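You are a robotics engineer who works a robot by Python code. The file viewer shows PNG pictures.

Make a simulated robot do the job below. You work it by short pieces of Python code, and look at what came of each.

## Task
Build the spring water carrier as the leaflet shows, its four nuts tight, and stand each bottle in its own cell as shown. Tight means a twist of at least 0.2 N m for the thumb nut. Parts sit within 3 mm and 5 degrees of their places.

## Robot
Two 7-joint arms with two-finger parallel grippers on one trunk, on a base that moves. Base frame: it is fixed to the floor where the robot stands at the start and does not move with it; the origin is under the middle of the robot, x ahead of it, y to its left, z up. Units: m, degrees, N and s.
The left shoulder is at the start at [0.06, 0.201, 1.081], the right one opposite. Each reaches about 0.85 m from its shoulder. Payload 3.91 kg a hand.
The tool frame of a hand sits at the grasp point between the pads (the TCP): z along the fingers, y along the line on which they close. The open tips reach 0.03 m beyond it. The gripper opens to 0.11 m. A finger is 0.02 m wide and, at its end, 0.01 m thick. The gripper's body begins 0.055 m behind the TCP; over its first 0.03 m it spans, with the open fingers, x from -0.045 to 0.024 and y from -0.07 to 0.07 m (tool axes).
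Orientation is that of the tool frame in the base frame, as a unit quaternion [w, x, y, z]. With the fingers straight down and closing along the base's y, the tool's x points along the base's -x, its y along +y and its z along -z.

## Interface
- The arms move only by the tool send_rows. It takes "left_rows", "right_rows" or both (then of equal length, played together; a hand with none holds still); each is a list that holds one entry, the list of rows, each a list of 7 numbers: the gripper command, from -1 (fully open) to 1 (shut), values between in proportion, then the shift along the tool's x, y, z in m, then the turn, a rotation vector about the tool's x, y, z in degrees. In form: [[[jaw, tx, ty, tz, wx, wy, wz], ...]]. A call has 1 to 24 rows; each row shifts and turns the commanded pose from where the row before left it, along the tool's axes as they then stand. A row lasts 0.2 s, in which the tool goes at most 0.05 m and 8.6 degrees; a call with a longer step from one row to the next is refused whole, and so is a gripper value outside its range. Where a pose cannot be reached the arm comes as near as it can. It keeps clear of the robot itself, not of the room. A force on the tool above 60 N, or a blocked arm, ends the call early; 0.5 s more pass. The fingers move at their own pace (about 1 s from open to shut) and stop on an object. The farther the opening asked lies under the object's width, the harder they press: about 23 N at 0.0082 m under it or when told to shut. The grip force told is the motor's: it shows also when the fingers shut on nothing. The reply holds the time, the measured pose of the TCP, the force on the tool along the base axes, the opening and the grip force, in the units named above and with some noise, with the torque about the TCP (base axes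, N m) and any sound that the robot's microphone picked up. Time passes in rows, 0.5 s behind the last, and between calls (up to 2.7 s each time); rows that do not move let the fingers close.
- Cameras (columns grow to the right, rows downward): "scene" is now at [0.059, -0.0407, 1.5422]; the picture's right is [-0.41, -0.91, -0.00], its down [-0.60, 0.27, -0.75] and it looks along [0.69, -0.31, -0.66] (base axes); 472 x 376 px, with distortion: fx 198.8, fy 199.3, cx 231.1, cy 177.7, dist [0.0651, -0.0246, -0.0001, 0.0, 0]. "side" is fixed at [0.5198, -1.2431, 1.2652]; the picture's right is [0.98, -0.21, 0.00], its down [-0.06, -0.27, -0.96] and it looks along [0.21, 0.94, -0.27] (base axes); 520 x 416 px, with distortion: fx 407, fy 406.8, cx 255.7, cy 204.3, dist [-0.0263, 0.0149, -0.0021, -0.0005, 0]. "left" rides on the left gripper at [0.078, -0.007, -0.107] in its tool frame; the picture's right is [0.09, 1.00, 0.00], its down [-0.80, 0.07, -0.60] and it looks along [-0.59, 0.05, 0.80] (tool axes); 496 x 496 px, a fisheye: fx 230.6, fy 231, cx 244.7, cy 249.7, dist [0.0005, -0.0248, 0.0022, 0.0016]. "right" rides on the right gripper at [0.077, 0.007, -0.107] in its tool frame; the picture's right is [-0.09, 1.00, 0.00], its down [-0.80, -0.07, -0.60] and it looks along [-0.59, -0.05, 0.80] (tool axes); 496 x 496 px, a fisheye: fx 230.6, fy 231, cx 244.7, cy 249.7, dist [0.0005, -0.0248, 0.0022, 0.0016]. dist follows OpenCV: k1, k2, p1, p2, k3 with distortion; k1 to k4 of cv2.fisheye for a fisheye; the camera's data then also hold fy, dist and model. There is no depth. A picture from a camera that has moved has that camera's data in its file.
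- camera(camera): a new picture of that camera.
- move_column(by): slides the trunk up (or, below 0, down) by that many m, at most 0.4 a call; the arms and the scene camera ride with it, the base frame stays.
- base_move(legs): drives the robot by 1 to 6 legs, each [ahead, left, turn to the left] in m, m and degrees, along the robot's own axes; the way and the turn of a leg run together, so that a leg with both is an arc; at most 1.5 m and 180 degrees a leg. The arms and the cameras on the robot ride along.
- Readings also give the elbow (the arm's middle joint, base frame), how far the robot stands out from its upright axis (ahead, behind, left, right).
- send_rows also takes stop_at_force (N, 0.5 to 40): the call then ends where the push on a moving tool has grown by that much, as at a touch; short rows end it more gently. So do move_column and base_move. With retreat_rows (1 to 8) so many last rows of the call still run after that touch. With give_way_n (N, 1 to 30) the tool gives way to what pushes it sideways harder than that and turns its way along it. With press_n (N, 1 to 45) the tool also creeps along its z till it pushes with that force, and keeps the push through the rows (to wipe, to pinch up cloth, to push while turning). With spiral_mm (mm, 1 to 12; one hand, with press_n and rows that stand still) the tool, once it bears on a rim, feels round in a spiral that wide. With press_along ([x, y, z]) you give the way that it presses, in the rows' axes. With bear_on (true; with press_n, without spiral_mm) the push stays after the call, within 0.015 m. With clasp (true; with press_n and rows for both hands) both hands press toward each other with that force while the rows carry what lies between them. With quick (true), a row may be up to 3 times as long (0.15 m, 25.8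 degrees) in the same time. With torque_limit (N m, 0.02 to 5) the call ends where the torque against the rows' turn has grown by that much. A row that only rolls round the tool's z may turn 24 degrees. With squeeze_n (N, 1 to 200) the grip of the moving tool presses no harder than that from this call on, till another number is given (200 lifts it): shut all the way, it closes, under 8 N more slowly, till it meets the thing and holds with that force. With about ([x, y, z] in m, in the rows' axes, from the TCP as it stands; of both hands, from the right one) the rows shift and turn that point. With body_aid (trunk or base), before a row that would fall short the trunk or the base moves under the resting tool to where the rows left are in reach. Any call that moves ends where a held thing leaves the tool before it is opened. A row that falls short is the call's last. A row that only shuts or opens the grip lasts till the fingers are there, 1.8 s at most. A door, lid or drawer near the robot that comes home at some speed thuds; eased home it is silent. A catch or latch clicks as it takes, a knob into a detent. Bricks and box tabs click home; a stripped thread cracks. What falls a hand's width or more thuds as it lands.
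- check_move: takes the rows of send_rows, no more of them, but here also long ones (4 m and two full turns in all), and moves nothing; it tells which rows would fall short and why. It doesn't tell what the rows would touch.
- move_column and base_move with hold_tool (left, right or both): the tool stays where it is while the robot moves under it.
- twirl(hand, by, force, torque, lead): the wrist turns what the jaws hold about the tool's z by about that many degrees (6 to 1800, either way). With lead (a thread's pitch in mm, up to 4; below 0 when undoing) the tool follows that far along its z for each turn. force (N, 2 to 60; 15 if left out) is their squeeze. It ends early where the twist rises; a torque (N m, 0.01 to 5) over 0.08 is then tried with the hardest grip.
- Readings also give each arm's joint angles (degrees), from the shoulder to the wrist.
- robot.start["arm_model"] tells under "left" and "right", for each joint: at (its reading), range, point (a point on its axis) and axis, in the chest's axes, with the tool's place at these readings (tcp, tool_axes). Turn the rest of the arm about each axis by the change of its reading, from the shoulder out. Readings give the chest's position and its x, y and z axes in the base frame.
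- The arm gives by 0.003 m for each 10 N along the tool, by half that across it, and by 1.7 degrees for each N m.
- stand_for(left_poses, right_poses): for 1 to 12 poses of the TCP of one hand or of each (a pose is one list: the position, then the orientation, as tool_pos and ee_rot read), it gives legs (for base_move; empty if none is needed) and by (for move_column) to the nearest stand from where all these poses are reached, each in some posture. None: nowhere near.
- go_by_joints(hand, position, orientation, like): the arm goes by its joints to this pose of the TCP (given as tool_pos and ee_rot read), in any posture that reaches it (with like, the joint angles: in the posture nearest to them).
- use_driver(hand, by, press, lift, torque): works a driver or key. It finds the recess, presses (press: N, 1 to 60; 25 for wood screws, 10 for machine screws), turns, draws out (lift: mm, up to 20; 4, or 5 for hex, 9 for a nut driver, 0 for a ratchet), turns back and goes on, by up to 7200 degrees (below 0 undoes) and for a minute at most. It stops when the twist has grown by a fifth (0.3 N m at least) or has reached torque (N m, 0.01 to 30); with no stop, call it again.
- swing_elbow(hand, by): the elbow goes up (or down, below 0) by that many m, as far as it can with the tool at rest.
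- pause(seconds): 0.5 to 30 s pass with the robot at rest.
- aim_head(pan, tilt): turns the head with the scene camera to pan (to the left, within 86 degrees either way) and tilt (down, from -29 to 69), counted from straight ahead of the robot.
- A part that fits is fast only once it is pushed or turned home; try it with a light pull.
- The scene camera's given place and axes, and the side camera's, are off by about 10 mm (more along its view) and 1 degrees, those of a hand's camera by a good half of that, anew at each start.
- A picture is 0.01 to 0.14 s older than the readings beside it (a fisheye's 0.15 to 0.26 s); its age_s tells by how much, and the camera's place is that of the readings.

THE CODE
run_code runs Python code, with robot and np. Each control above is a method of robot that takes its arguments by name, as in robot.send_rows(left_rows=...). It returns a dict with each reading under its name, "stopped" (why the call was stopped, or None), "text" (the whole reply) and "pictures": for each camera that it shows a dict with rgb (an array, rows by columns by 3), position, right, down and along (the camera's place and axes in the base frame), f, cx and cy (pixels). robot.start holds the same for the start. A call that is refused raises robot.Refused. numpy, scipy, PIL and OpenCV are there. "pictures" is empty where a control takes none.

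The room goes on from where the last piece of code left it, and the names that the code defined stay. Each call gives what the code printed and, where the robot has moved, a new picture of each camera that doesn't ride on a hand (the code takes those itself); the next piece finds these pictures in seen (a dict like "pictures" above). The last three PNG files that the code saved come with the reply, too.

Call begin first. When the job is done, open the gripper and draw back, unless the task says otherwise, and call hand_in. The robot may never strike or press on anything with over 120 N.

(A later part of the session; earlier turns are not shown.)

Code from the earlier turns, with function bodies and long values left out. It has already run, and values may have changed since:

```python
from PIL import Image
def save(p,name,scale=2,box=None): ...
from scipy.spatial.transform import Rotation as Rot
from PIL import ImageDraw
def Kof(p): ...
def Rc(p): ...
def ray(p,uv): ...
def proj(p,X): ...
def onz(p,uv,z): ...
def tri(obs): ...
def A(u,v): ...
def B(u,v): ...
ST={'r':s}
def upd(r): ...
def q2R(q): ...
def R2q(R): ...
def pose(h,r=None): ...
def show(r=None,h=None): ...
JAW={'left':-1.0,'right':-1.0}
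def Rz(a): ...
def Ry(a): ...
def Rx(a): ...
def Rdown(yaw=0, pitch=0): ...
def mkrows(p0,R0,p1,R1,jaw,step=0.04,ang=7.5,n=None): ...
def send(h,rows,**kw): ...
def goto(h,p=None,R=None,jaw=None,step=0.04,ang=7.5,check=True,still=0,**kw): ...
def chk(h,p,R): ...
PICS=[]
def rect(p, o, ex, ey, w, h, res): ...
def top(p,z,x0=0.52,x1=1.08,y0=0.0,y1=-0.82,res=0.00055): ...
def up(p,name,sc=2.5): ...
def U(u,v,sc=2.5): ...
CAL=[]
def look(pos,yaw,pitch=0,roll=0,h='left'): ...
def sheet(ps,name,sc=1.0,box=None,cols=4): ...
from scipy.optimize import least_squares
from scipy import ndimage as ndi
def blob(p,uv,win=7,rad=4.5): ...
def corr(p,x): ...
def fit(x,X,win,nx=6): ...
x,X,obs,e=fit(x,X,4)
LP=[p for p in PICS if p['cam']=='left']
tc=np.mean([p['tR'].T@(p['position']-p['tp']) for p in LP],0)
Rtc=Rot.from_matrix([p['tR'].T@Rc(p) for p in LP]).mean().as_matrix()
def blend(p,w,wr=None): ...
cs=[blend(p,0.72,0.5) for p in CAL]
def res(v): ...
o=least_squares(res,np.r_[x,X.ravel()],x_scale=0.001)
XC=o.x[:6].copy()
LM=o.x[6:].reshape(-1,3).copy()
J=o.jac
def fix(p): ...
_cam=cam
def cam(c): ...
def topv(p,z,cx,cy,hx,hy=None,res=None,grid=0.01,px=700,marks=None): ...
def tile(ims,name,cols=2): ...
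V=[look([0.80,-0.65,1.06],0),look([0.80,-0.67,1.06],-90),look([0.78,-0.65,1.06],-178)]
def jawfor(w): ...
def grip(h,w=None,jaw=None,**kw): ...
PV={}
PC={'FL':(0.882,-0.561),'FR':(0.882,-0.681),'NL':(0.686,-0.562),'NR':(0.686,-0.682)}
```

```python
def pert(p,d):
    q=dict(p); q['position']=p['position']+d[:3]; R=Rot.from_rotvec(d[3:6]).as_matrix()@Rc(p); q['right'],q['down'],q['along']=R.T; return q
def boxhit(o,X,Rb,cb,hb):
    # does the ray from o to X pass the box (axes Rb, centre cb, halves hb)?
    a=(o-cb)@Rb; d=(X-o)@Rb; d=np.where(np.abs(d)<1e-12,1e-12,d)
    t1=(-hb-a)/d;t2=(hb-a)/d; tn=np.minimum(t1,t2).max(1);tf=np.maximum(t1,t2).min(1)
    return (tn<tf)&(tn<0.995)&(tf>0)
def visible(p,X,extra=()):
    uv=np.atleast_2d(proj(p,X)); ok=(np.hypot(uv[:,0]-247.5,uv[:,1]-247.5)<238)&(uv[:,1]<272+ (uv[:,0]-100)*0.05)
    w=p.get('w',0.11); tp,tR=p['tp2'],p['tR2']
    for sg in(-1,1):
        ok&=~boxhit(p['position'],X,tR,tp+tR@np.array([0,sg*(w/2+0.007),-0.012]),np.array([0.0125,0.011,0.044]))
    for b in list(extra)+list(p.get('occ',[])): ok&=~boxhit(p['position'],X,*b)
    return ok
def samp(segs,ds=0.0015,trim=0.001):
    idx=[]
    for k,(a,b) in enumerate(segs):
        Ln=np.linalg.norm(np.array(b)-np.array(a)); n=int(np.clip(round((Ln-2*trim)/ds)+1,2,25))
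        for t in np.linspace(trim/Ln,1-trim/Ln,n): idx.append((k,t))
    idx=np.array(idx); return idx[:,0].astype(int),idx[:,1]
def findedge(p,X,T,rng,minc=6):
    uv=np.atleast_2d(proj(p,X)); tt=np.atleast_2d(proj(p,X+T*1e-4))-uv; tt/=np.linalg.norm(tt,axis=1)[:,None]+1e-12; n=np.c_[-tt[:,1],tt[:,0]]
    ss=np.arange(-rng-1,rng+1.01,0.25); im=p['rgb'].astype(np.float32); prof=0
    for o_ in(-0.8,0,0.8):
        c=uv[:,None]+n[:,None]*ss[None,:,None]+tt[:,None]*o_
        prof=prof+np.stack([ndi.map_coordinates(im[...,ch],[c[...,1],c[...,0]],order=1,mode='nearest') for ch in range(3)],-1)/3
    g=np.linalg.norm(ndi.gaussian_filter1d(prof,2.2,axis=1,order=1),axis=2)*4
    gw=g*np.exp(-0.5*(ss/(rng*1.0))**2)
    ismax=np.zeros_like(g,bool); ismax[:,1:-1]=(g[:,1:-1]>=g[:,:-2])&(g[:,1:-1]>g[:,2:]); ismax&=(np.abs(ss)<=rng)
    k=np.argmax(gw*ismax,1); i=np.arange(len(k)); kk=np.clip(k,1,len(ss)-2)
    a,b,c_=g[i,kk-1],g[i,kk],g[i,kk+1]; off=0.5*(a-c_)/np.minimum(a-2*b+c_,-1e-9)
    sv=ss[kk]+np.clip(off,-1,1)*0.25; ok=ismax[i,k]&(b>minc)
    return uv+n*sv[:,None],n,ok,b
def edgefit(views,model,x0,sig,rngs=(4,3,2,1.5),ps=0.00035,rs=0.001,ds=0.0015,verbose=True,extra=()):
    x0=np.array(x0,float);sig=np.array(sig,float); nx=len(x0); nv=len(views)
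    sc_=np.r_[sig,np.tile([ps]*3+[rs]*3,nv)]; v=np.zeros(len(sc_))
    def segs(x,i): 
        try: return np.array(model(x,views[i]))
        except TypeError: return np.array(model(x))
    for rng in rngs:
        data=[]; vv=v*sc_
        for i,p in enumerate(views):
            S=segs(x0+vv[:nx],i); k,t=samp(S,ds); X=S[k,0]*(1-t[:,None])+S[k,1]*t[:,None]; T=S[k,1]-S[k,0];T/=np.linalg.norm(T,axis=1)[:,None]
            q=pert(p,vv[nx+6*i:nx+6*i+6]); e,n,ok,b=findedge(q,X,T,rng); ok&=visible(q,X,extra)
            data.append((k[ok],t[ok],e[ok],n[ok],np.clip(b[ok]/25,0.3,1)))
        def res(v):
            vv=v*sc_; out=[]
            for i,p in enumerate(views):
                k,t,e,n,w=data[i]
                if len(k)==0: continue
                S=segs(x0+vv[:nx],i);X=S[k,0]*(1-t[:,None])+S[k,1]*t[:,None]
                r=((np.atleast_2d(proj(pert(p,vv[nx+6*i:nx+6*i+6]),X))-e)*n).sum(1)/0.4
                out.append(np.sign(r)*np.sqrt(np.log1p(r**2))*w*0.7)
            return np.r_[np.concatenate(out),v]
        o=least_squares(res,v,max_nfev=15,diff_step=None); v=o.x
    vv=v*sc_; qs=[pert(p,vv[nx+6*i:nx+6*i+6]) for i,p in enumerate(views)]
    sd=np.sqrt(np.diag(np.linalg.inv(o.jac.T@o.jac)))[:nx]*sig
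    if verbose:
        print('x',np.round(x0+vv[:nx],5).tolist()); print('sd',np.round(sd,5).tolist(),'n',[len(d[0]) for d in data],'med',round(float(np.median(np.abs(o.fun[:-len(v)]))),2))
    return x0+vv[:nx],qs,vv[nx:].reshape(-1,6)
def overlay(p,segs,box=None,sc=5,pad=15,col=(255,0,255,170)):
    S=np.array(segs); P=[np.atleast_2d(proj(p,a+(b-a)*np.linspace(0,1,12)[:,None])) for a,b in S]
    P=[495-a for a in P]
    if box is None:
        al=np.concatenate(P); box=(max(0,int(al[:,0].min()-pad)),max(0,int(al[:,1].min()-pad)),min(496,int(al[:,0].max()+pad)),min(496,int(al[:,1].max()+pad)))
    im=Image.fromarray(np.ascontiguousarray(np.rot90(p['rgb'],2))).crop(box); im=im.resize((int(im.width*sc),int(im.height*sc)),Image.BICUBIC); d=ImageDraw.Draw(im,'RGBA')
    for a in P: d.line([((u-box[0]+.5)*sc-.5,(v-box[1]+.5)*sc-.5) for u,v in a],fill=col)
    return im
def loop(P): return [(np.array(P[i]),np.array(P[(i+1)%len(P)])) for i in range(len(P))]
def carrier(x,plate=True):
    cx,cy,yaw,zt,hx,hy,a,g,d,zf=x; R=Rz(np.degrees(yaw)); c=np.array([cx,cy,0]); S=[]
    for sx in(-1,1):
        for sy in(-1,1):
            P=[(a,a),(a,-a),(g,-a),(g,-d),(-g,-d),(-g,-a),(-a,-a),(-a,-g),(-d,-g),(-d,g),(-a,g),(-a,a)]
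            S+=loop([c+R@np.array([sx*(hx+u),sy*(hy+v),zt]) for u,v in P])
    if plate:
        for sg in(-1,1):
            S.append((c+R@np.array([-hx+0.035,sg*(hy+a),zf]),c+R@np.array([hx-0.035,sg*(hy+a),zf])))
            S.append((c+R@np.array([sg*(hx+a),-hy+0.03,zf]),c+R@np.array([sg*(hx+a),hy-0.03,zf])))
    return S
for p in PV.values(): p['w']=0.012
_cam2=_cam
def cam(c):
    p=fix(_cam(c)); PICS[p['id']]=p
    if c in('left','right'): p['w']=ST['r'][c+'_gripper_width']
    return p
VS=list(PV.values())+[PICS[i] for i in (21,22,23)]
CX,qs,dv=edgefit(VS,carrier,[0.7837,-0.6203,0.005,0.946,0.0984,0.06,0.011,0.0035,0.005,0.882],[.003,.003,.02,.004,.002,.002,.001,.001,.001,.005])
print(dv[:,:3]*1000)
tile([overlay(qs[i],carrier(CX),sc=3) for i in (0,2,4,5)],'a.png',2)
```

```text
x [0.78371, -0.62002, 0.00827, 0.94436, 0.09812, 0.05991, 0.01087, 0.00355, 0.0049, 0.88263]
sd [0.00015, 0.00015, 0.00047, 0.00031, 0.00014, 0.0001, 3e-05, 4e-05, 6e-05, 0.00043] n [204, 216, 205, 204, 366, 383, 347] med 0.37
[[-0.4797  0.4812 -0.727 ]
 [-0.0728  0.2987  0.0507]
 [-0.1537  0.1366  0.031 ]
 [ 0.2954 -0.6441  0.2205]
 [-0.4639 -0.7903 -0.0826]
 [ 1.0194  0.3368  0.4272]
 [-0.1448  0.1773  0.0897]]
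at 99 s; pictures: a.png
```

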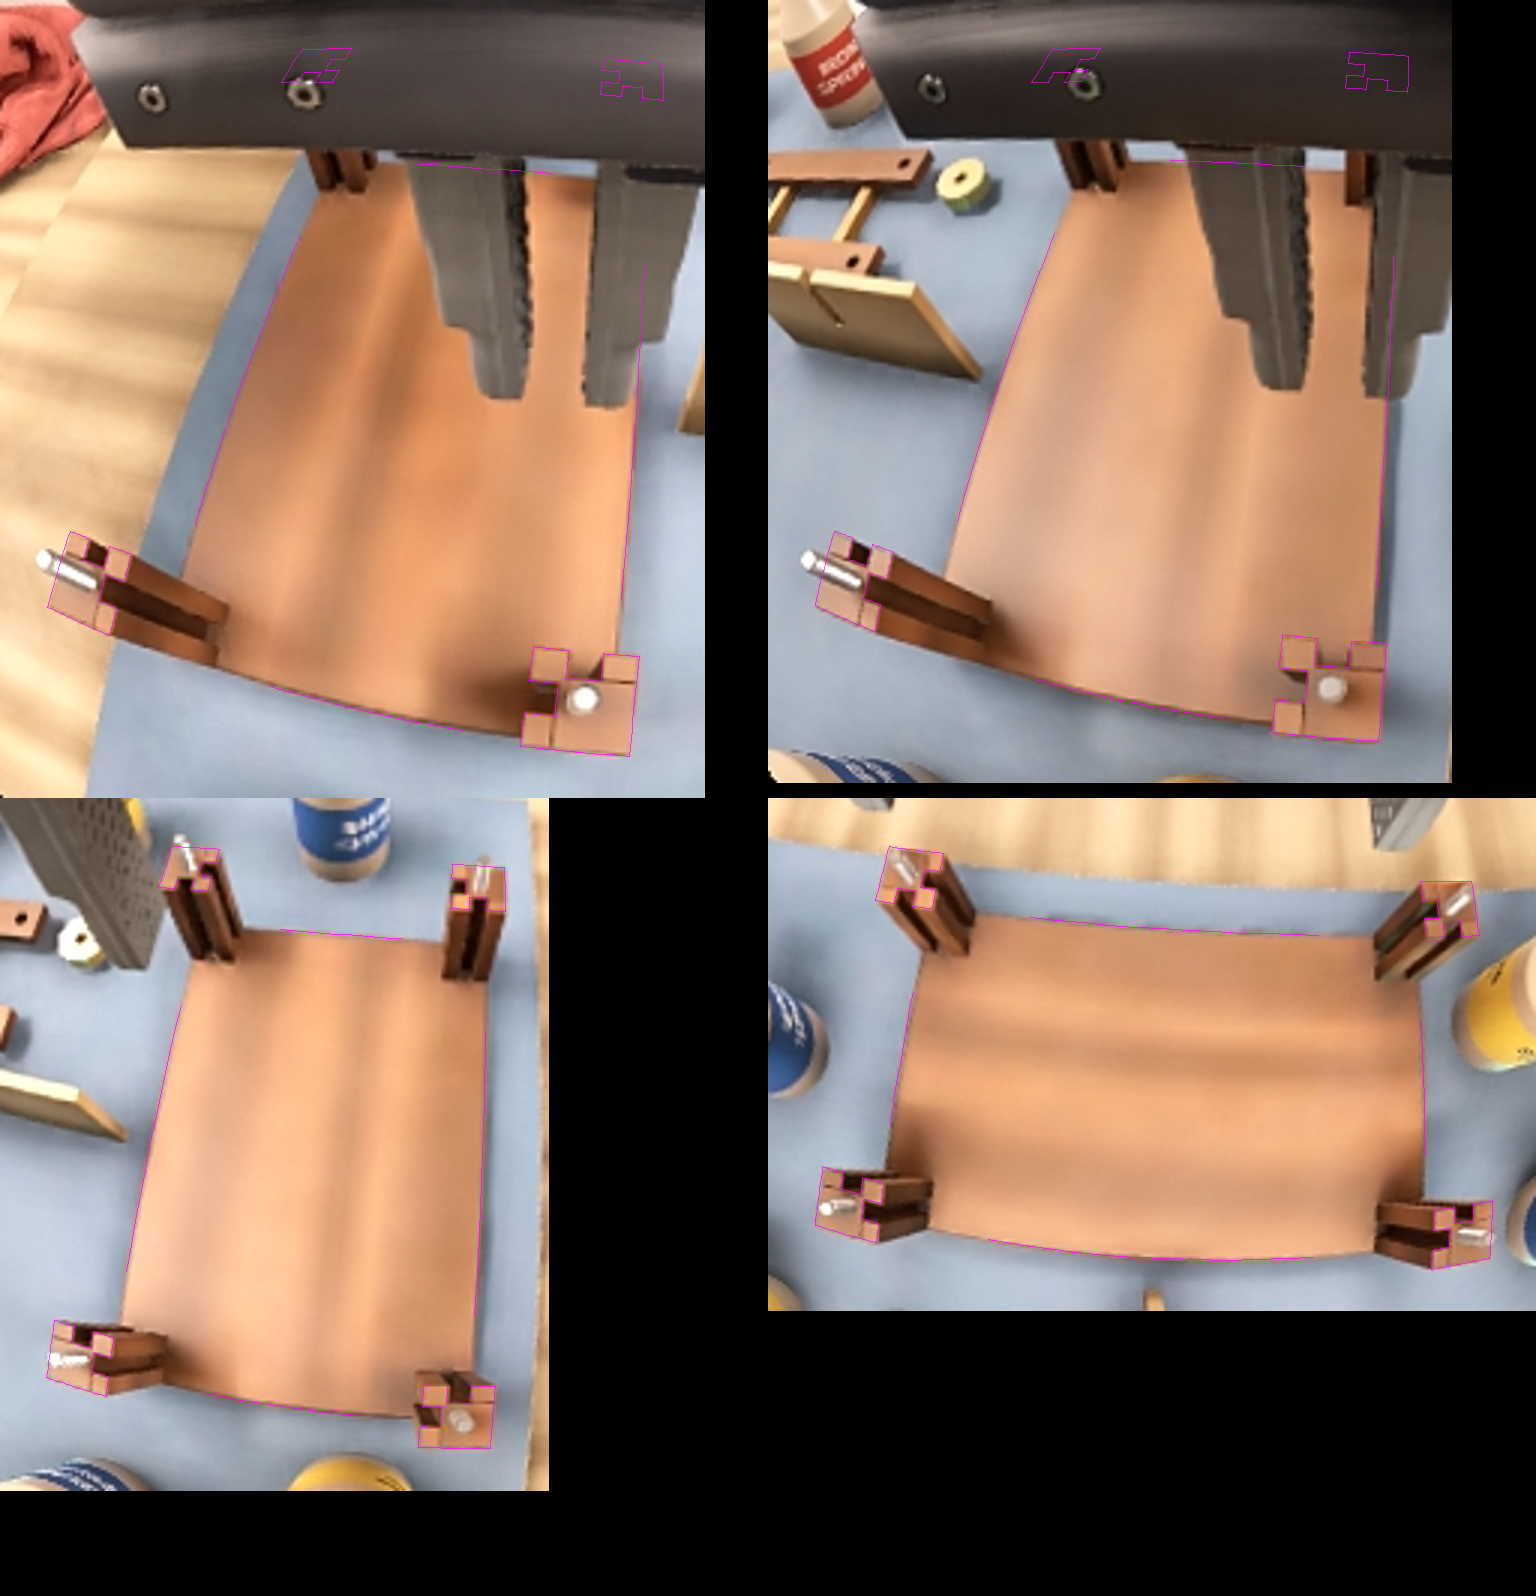

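```python
goto('left',[0.76,-0.57,1.12]);grip('left',0.11)
W=[]
W.append(look([0.74,-0.17,1.10],0))
W.append(look([0.68,-0.19,1.08],-90))
W.append(look([0.85,-0.20,1.11],-90))
W.append(look([0.97,-0.20,1.12],-90))
W.append(look([0.92,-0.17,1.12],-178))
up(W[1],'a.png');up(W[3],'b.png');up(W[4],'c.png')
```

```text
28 [ 0.7417 -0.1684  1.1001] 0.5 [23.2, -28.2, -70.2, 104.7, -26.9, 65.9, -1.4]
29 [ 0.6772 -0.188   1.08  ] 0.4 [19.1, -52.0, -55.8, 118.8, -49.1, 77.3, -68.3]
30 [ 0.8509 -0.2015  1.108 ] 0.3 [-16.3, -41.2, -78.1, 84.4, -48.9, 83.2, -71.8]
31 [ 0.9693 -0.1996  1.1203] 0.3 [-48.2, -45.1, -94.9, 47.5, -56.1, 95.7, -81.5]
32 [ 0.9203 -0.1714  1.1226] 0.5 [-33.5, -49.2, -78.9, 61.4, -61.5, 97.0, -165.0]
at 118 s; pictures: scene, side, a.png, b.png, c.png
```

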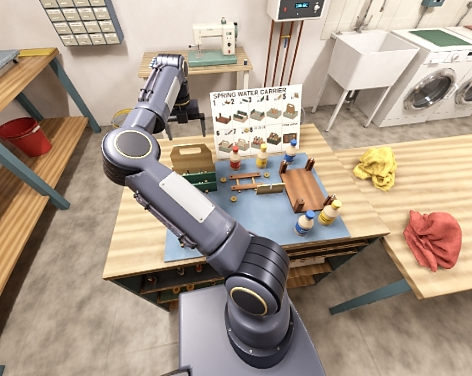

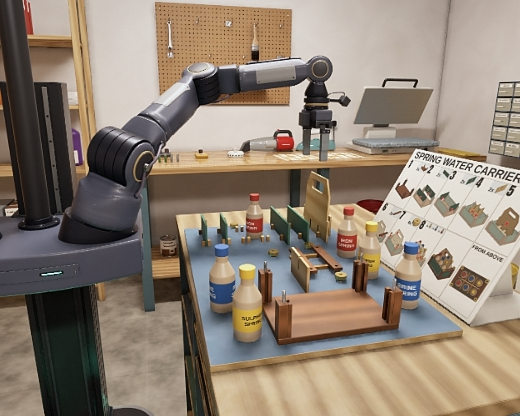

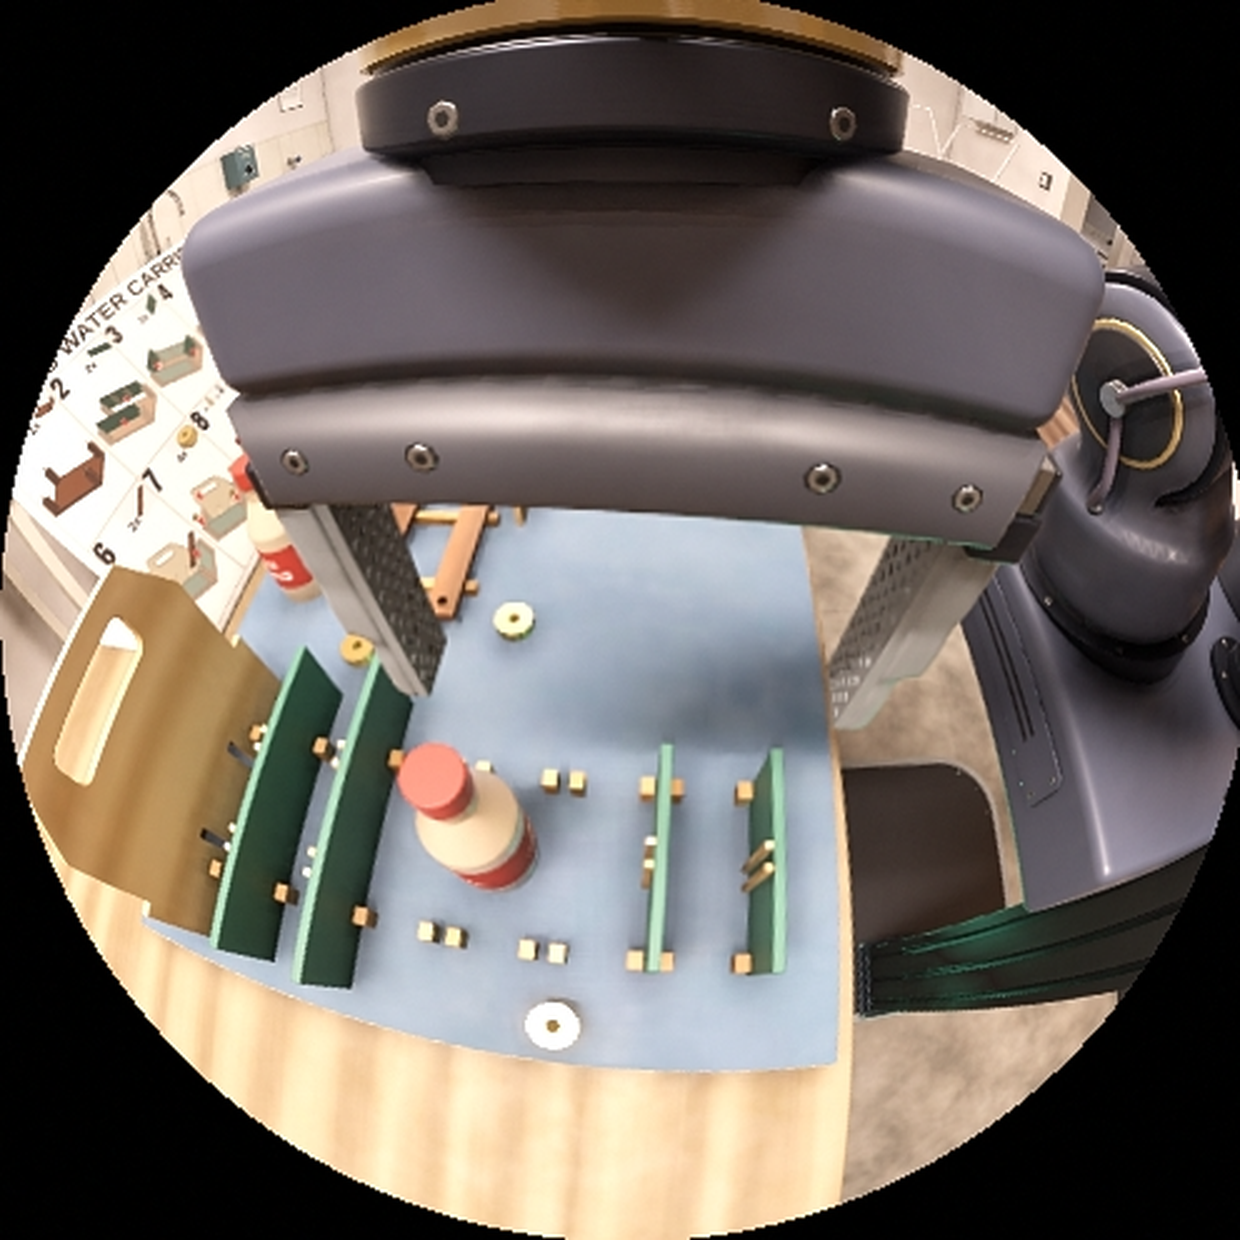

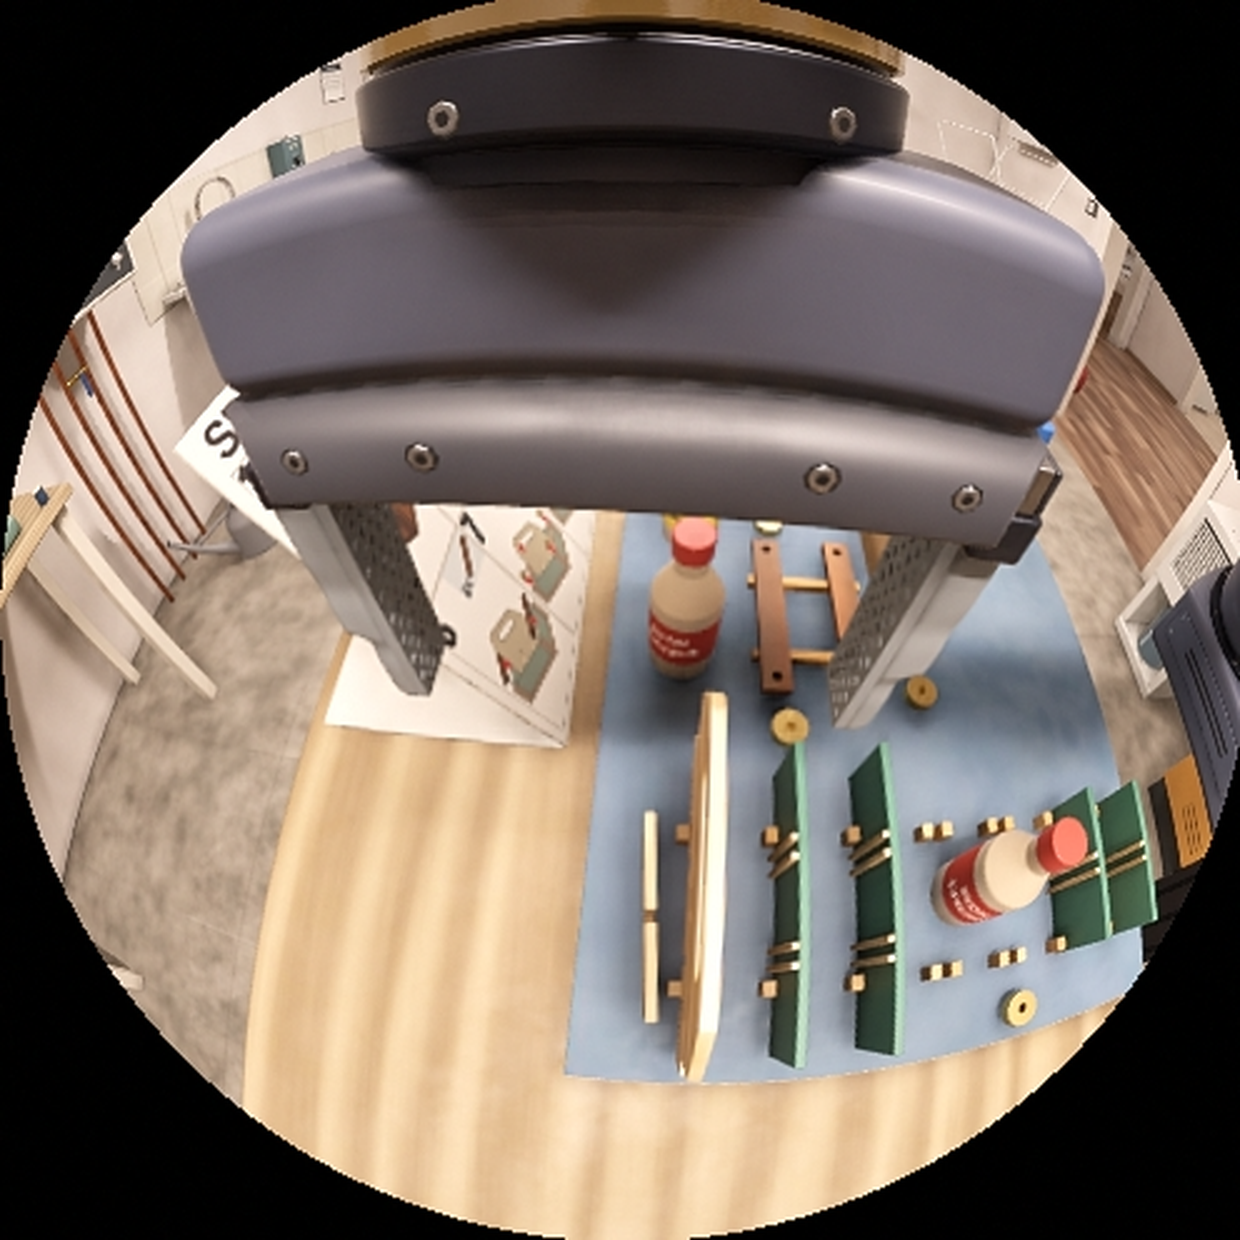

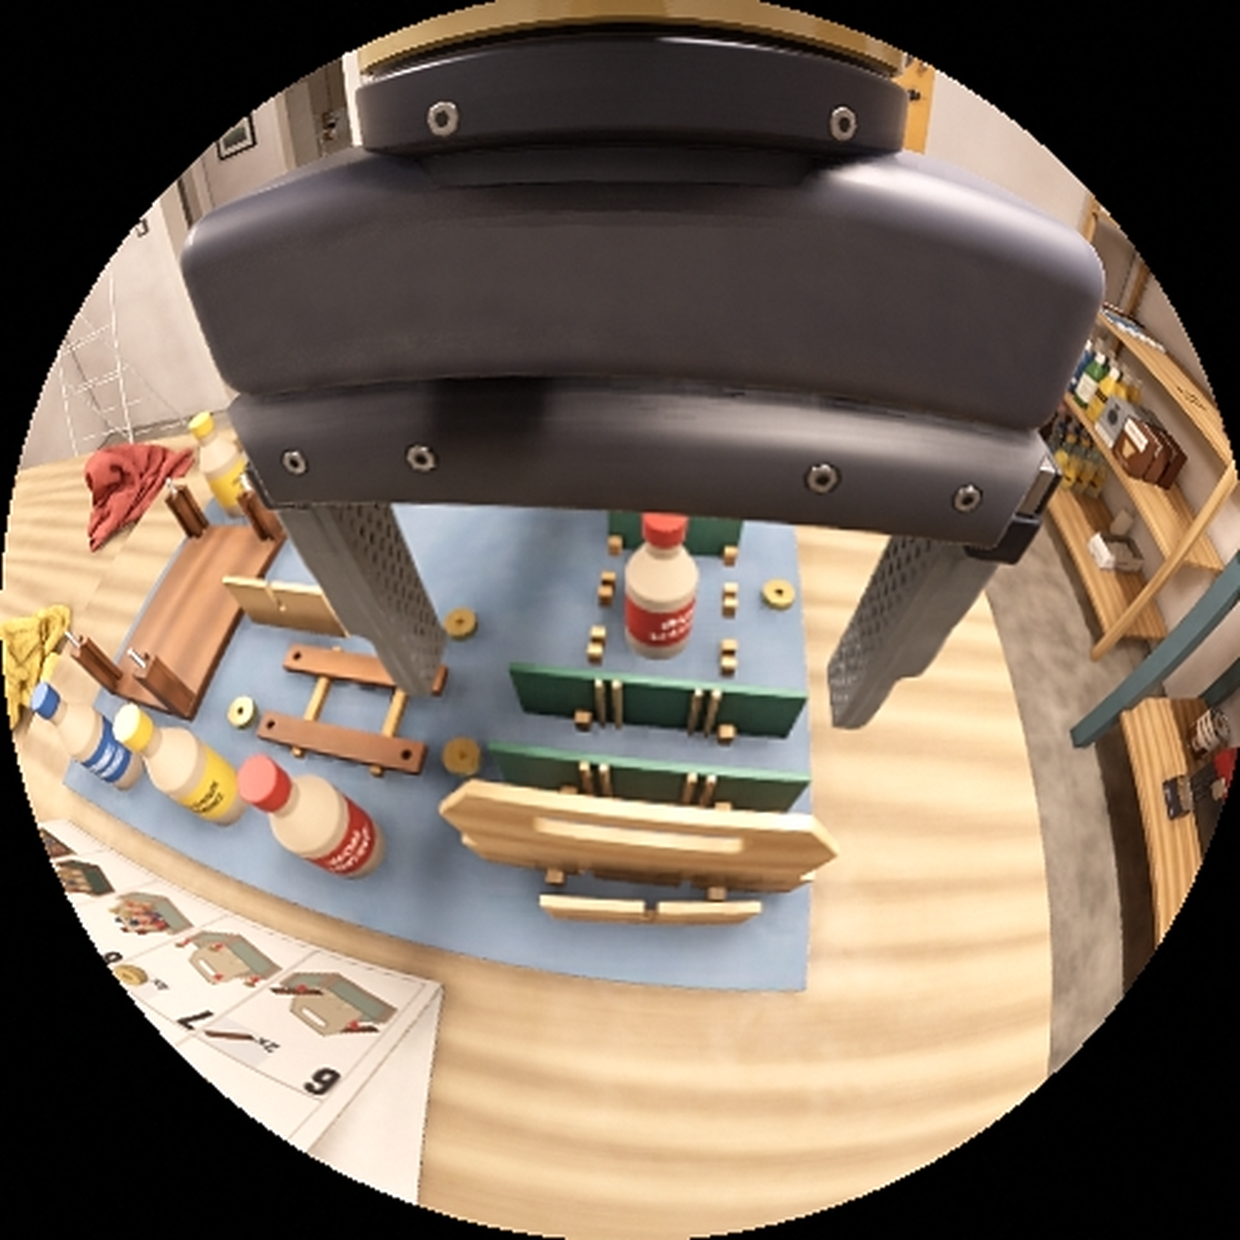

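```python
print(ST['r']['left_elbow'])
tile([topv(W[i],0.934,0.78,-0.17,0.22,0.13,grid=0.02,px=880) for i in (1,2,3)],'a.png',3)
print(tri([(W[1],U(434,774)),(W[3],U(1064,842)),(W[4],U(665,520))]))
print('handle top',tri([(W[3],U(714,722)),(W[4],U(470,787))]),tri([(W[3],U(708,1030)),(W[4],U(812,821))]))
```

```text
[0.6135, -0.1017, 1.2934]
(array([ 0.7495, -0.1742,  0.9913]), [array([ 0.4, -1.1]), array([-0.4,  0.2]), array([ 0.6, -0.1])])
handle top (array([ 0.9346, -0.2324,  1.0128]), [array([-2.6,  3.3]), array([-2.8, -3.4])]) (array([ 0.938 , -0.1065,  1.0403]), [array([ 0.1, -0. ]), array([0. , 0.1])])
at 118 s; pictures: a.png
```

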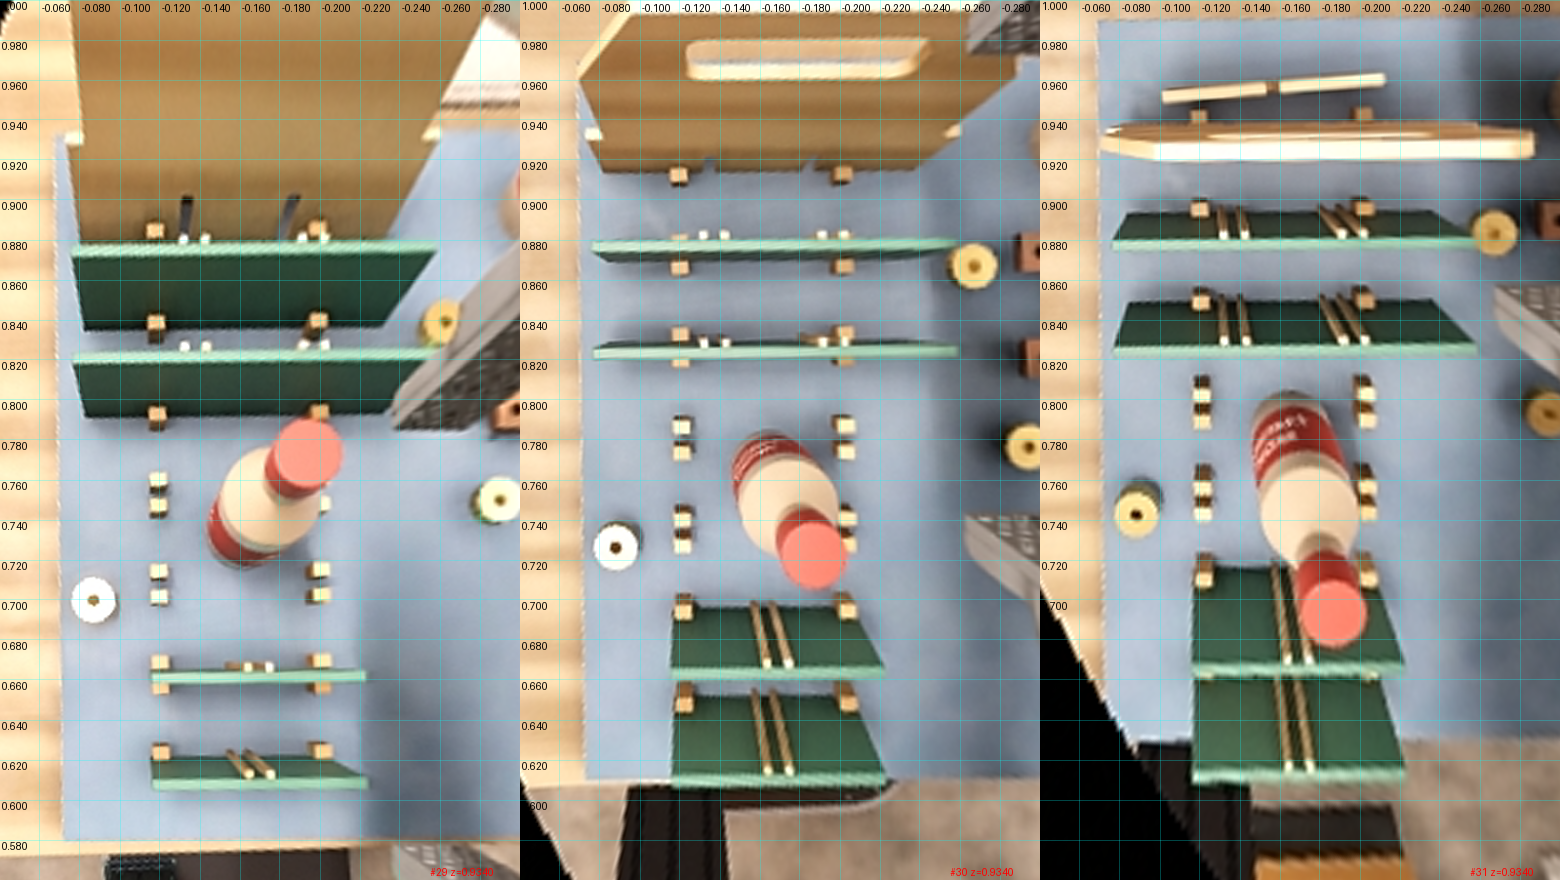

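```python
def boxsegs(c,R,h,cam_pos,which='all'):
    c=np.array(c);h=np.array(h);o=(cam_pos-c)@R; S=[]
    for ax in range(3):
        a1,a2=[i for i in range(3) if i!=ax]
        for s1 in(-1,1):
            for s2 in(-1,1):
                f1=s1*o[a1]>h[a1]; f2=s2*o[a2]>h[a2]
                if not(f1 or f2): continue
                if which=='top' and not((a2==2 and s2==1)): continue
                if which=='notbottom' and (a2==2 and s2==-1): continue
                e=np.zeros((2,3)); e[:,a1]=s1*h[a1];e[:,a2]=s2*h[a2];e[:,ax]=(-h[ax],h[ax])
                S.append((c+R@e[0],c+R@e[1]))
    return S
def btop(x):
    cx,cy,yaw,zt,hl,ht=x[:6]; R=Rz(np.degrees(yaw))
    return loop([np.array([cx,cy,zt])+R@np.array([a*ht,b*hl,0]) for a,b in((1,1),(1,-1),(-1,-1),(-1,1))])
BI={'E1':[0.610,-0.1695,0.012,0.932,0.054,0.0027],'E2':[0.663,-0.169,0.012,0.932,0.054,0.0027],'L1':[0.8235,-0.1675,0.012,0.932,0.092,0.0027],'L2':[0.8765,-0.167,0.012,0.932,0.092,0.0027]}
def allb(x):
    S=[]
    for i,k in enumerate(BI): S+=btop([x[3*i],x[3*i+1],x[3*i+2],x[12],x[13] if k[0]=='E' else x[14],x[15]])
    return S
x0=sum([v[:3] for v in BI.values()],[])+[0.932,0.054,0.092,0.0027]
hb=(Rz(0),np.array([0.935,-0.167,0.96]),np.array([0.006,0.095,0.085])); bb=(Rz(0),np.array([0.7495,-0.174,0.93]),np.array([0.022,0.022,0.063]))
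xb,qs,dv=edgefit(W,allb,x0,[.002,.002,.02]*4+[.004,.002,.002,.001],rngs=(2.5,2,1.5,1.5),extra=[hb,bb])
print(dv[:,:3]*1000)
tile([overlay(qs[i],allb(xb),sc=3) for i in (0,1,2,3)],'a.png',2)
```

```text
x [0.60841, -0.17003, 0.01, 0.66212, -0.16945, 0.01264, 0.82392, -0.16821, 0.00993, 0.87779, -0.16727, 0.01107, 0.93153, 0.05374, 0.09158, 0.00259]
sd [0.00037, 0.00035, 0.00248, 0.0003, 0.00032, 0.00244, 0.00021, 0.00034, 0.00145, 0.00022, 0.00035, 0.00141, 0.00046, 0.00019, 0.00023, 4e-05] n [222, 215, 224, 203, 110] med 0.27
[[-0.2098 -0.05    0.276 ]
 [ 0.4145  0.1433 -0.4428]
 [-0.1966 -0.0855 -0.2049]
 [ 0.2425  0.0485  0.3538]
 [-0.2277  0.0034  0.0214]]
at 118 s; pictures: a.png
```

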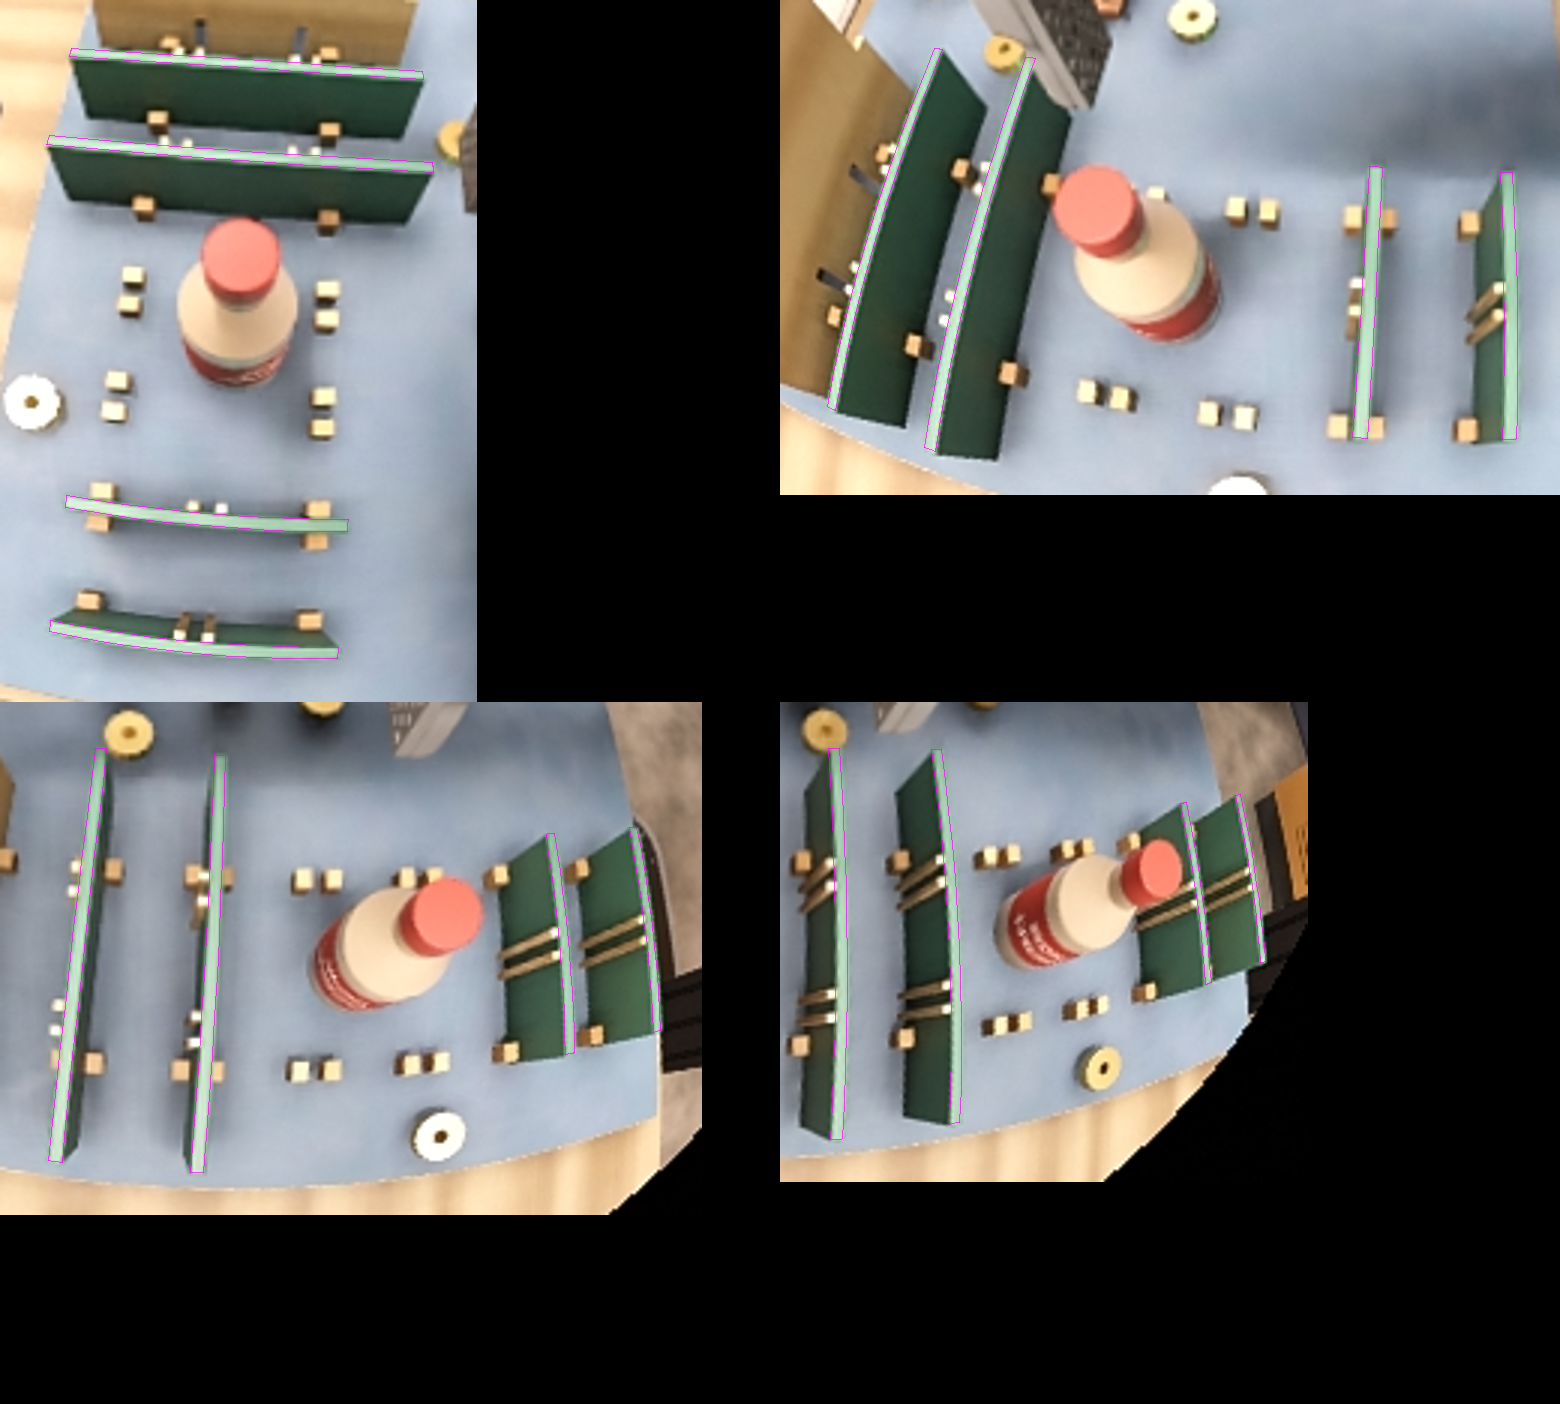

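```python
def T2W(p,P): return p['tp2']+np.array(P)@p['tR2'].T
def fingersegs(p,w):
    S=[]
    for sg in(-1,1):
        S+=loop(T2W(p,[[0.01,sg*w/2,0.03],[0.01,sg*(w/2+0.01),0.03],[0.01,sg*(w/2+0.01),-0.03],[0.01,sg*w/2,-0.03]]))
        S+=loop(T2W(p,[[0.01,sg*w/2,0.03],[-0.01,sg*w/2,0.03],[-0.01,sg*w/2,-0.03],[0.01,sg*w/2,-0.03]]))
    return S
tile([overlay(PV['NL'],fingersegs(PV['NL'],0.012),sc=5),overlay(W[1],fingersegs(W[1],0.1102),sc=4)],'a.png',2)
def side(p,x,yc,zc,hy,hz,px=1000,grid=0.01):
    res=2*hy/px; a=rect(p,[x,yc+hy,zc+hz],[0,-1,0],[0,0,-1],2*hy,2*hz,res); im=Image.fromarray(a); d=ImageDraw.Draw(im,'RGBA')
    for gz in np.arange(np.ceil((zc-hz)/grid),np.floor((zc+hz)/grid)+1)*grid:
        v=(zc+hz-gz)/res; d.line([(0,v),(im.width,v)],fill=(0,255,255,70)); d.text((2,v),'%.3f'%gz,fill=(0,0,0,255))
    for gy in np.arange(np.ceil((yc-hy)/grid),np.floor((yc+hy)/grid)+1)*grid:
        u=(yc+hy-gy)/res; d.line([(u,0),(u,im.height)],fill=(0,255,255,70)); d.text((u+2,2),'%.2f'%gy,fill=(0,0,0,255))
    return im
tile([side(PICS[3],0.929,-0.167,0.96,0.11,0.1,780),side(W[1],0.929,-0.167,0.96,0.11,0.1,780)],'b.png',2)
print(tri([(W[3],U(709,1030)),(W[4],U(812,821)),(W[1],U(20,766))]))
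```

```text
(array([ 0.9382, -0.1088,  1.0421]), [array([0.2, 2.5]), array([2. , 0.6]), array([ 1.3, -2.7])])
at 118 s; pictures: b.png
```

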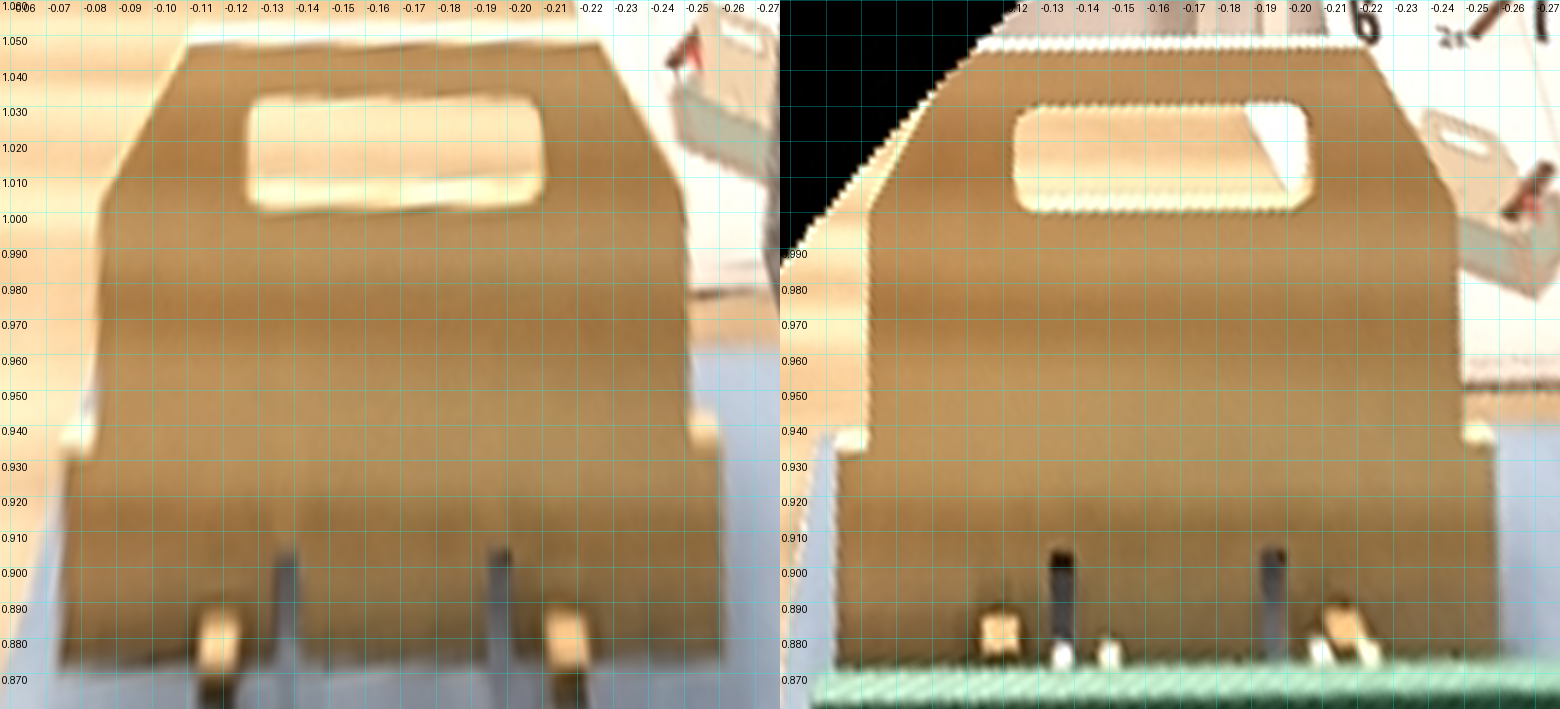

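```python
def handle_local(x):
    hl,hw,zs,zk,hk,H,ho,z0,z1,sp,sw,sh=x
    out=[(-hl,0),(-hl,zs),(-hw,zs),(-hw,zk),(-hk,H),(hk,H),(hw,zk),(hw,zs),(hl,zs),(hl,0)]
    S=[(out[i],out[i+1]) for i in range(len(out)-1)]+[((-ho+.006,z0),(ho-.006,z0)),((-ho+.006,z1),(ho-.006,z1)),((-ho,z0+.006),(-ho,z1-.006)),((ho,z0+.006),(ho,z1-.006))]
    return S
def handle(x,p):
    c=np.array(x[:3]); R=Rot.from_euler('zy',[x[3],x[4]]).as_matrix(); ht=x[5]
    o=(p['position']-c)@R; sg=np.sign(o[0]); S=[]
    HLs=handle_local(list(x[6:15])+[0,0,0])
    for k,(a,b) in enumerate(HLs):
        S.append((c+R@np.array([sg*ht,a[0],a[1]]),c+R@np.array([sg*ht,b[0],b[1]])))
    a,b=HLs[4]; S.append((c+R@np.array([-sg*ht,a[0],a[1]]),c+R@np.array([-sg*ht,b[0],b[1]])))
    return S
HV=[PICS[3],W[0],W[1],W[2],W[3],W[4],PICS[13]]
xh,qs,dv=edgefit(HV,handle,[0.932,-0.1667,0.872,0.011,0.03,0.0026,0.092,0.083,0.061,0.128,0.057,0.170,0.041,0.127,0.155],[.002,.002,.002,.02,.03,.0005]+[.002]*9,rngs=(4,3,2,1.5))
tile([overlay(qs[i],handle(xh,qs[i]),sc=2.5) for i in (0,2,3,4,5,6)],'b.png',3)
t=[overlay(PV['NL'],fingersegs(PV['NL'],0.012),sc=4),overlay(W[1],fingersegs(W[1],0.1102),sc=2.5)];print([i.size for i in t]);tile(t,'c.png',2)
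```

```text
x [0.93142, -0.16692, 0.87078, 0.01034, 0.04571, 0.00299, 0.09367, 0.0848, 0.06059, 0.1269, 0.05965, 0.17117, 0.04296, 0.12579, 0.15531]
sd [0.00027, 0.00018, 0.00086, 0.00069, 0.00088, 4e-05, 0.00014, 0.00013, 0.00086, 0.00086, 0.00017, 0.00083, 0.00012, 0.00083, 0.00083] n [283, 56, 242, 247, 281, 277, 211] med 0.23
[(400, 488), (717, 317)]
at 118 s; pictures: b.png, c.png
```

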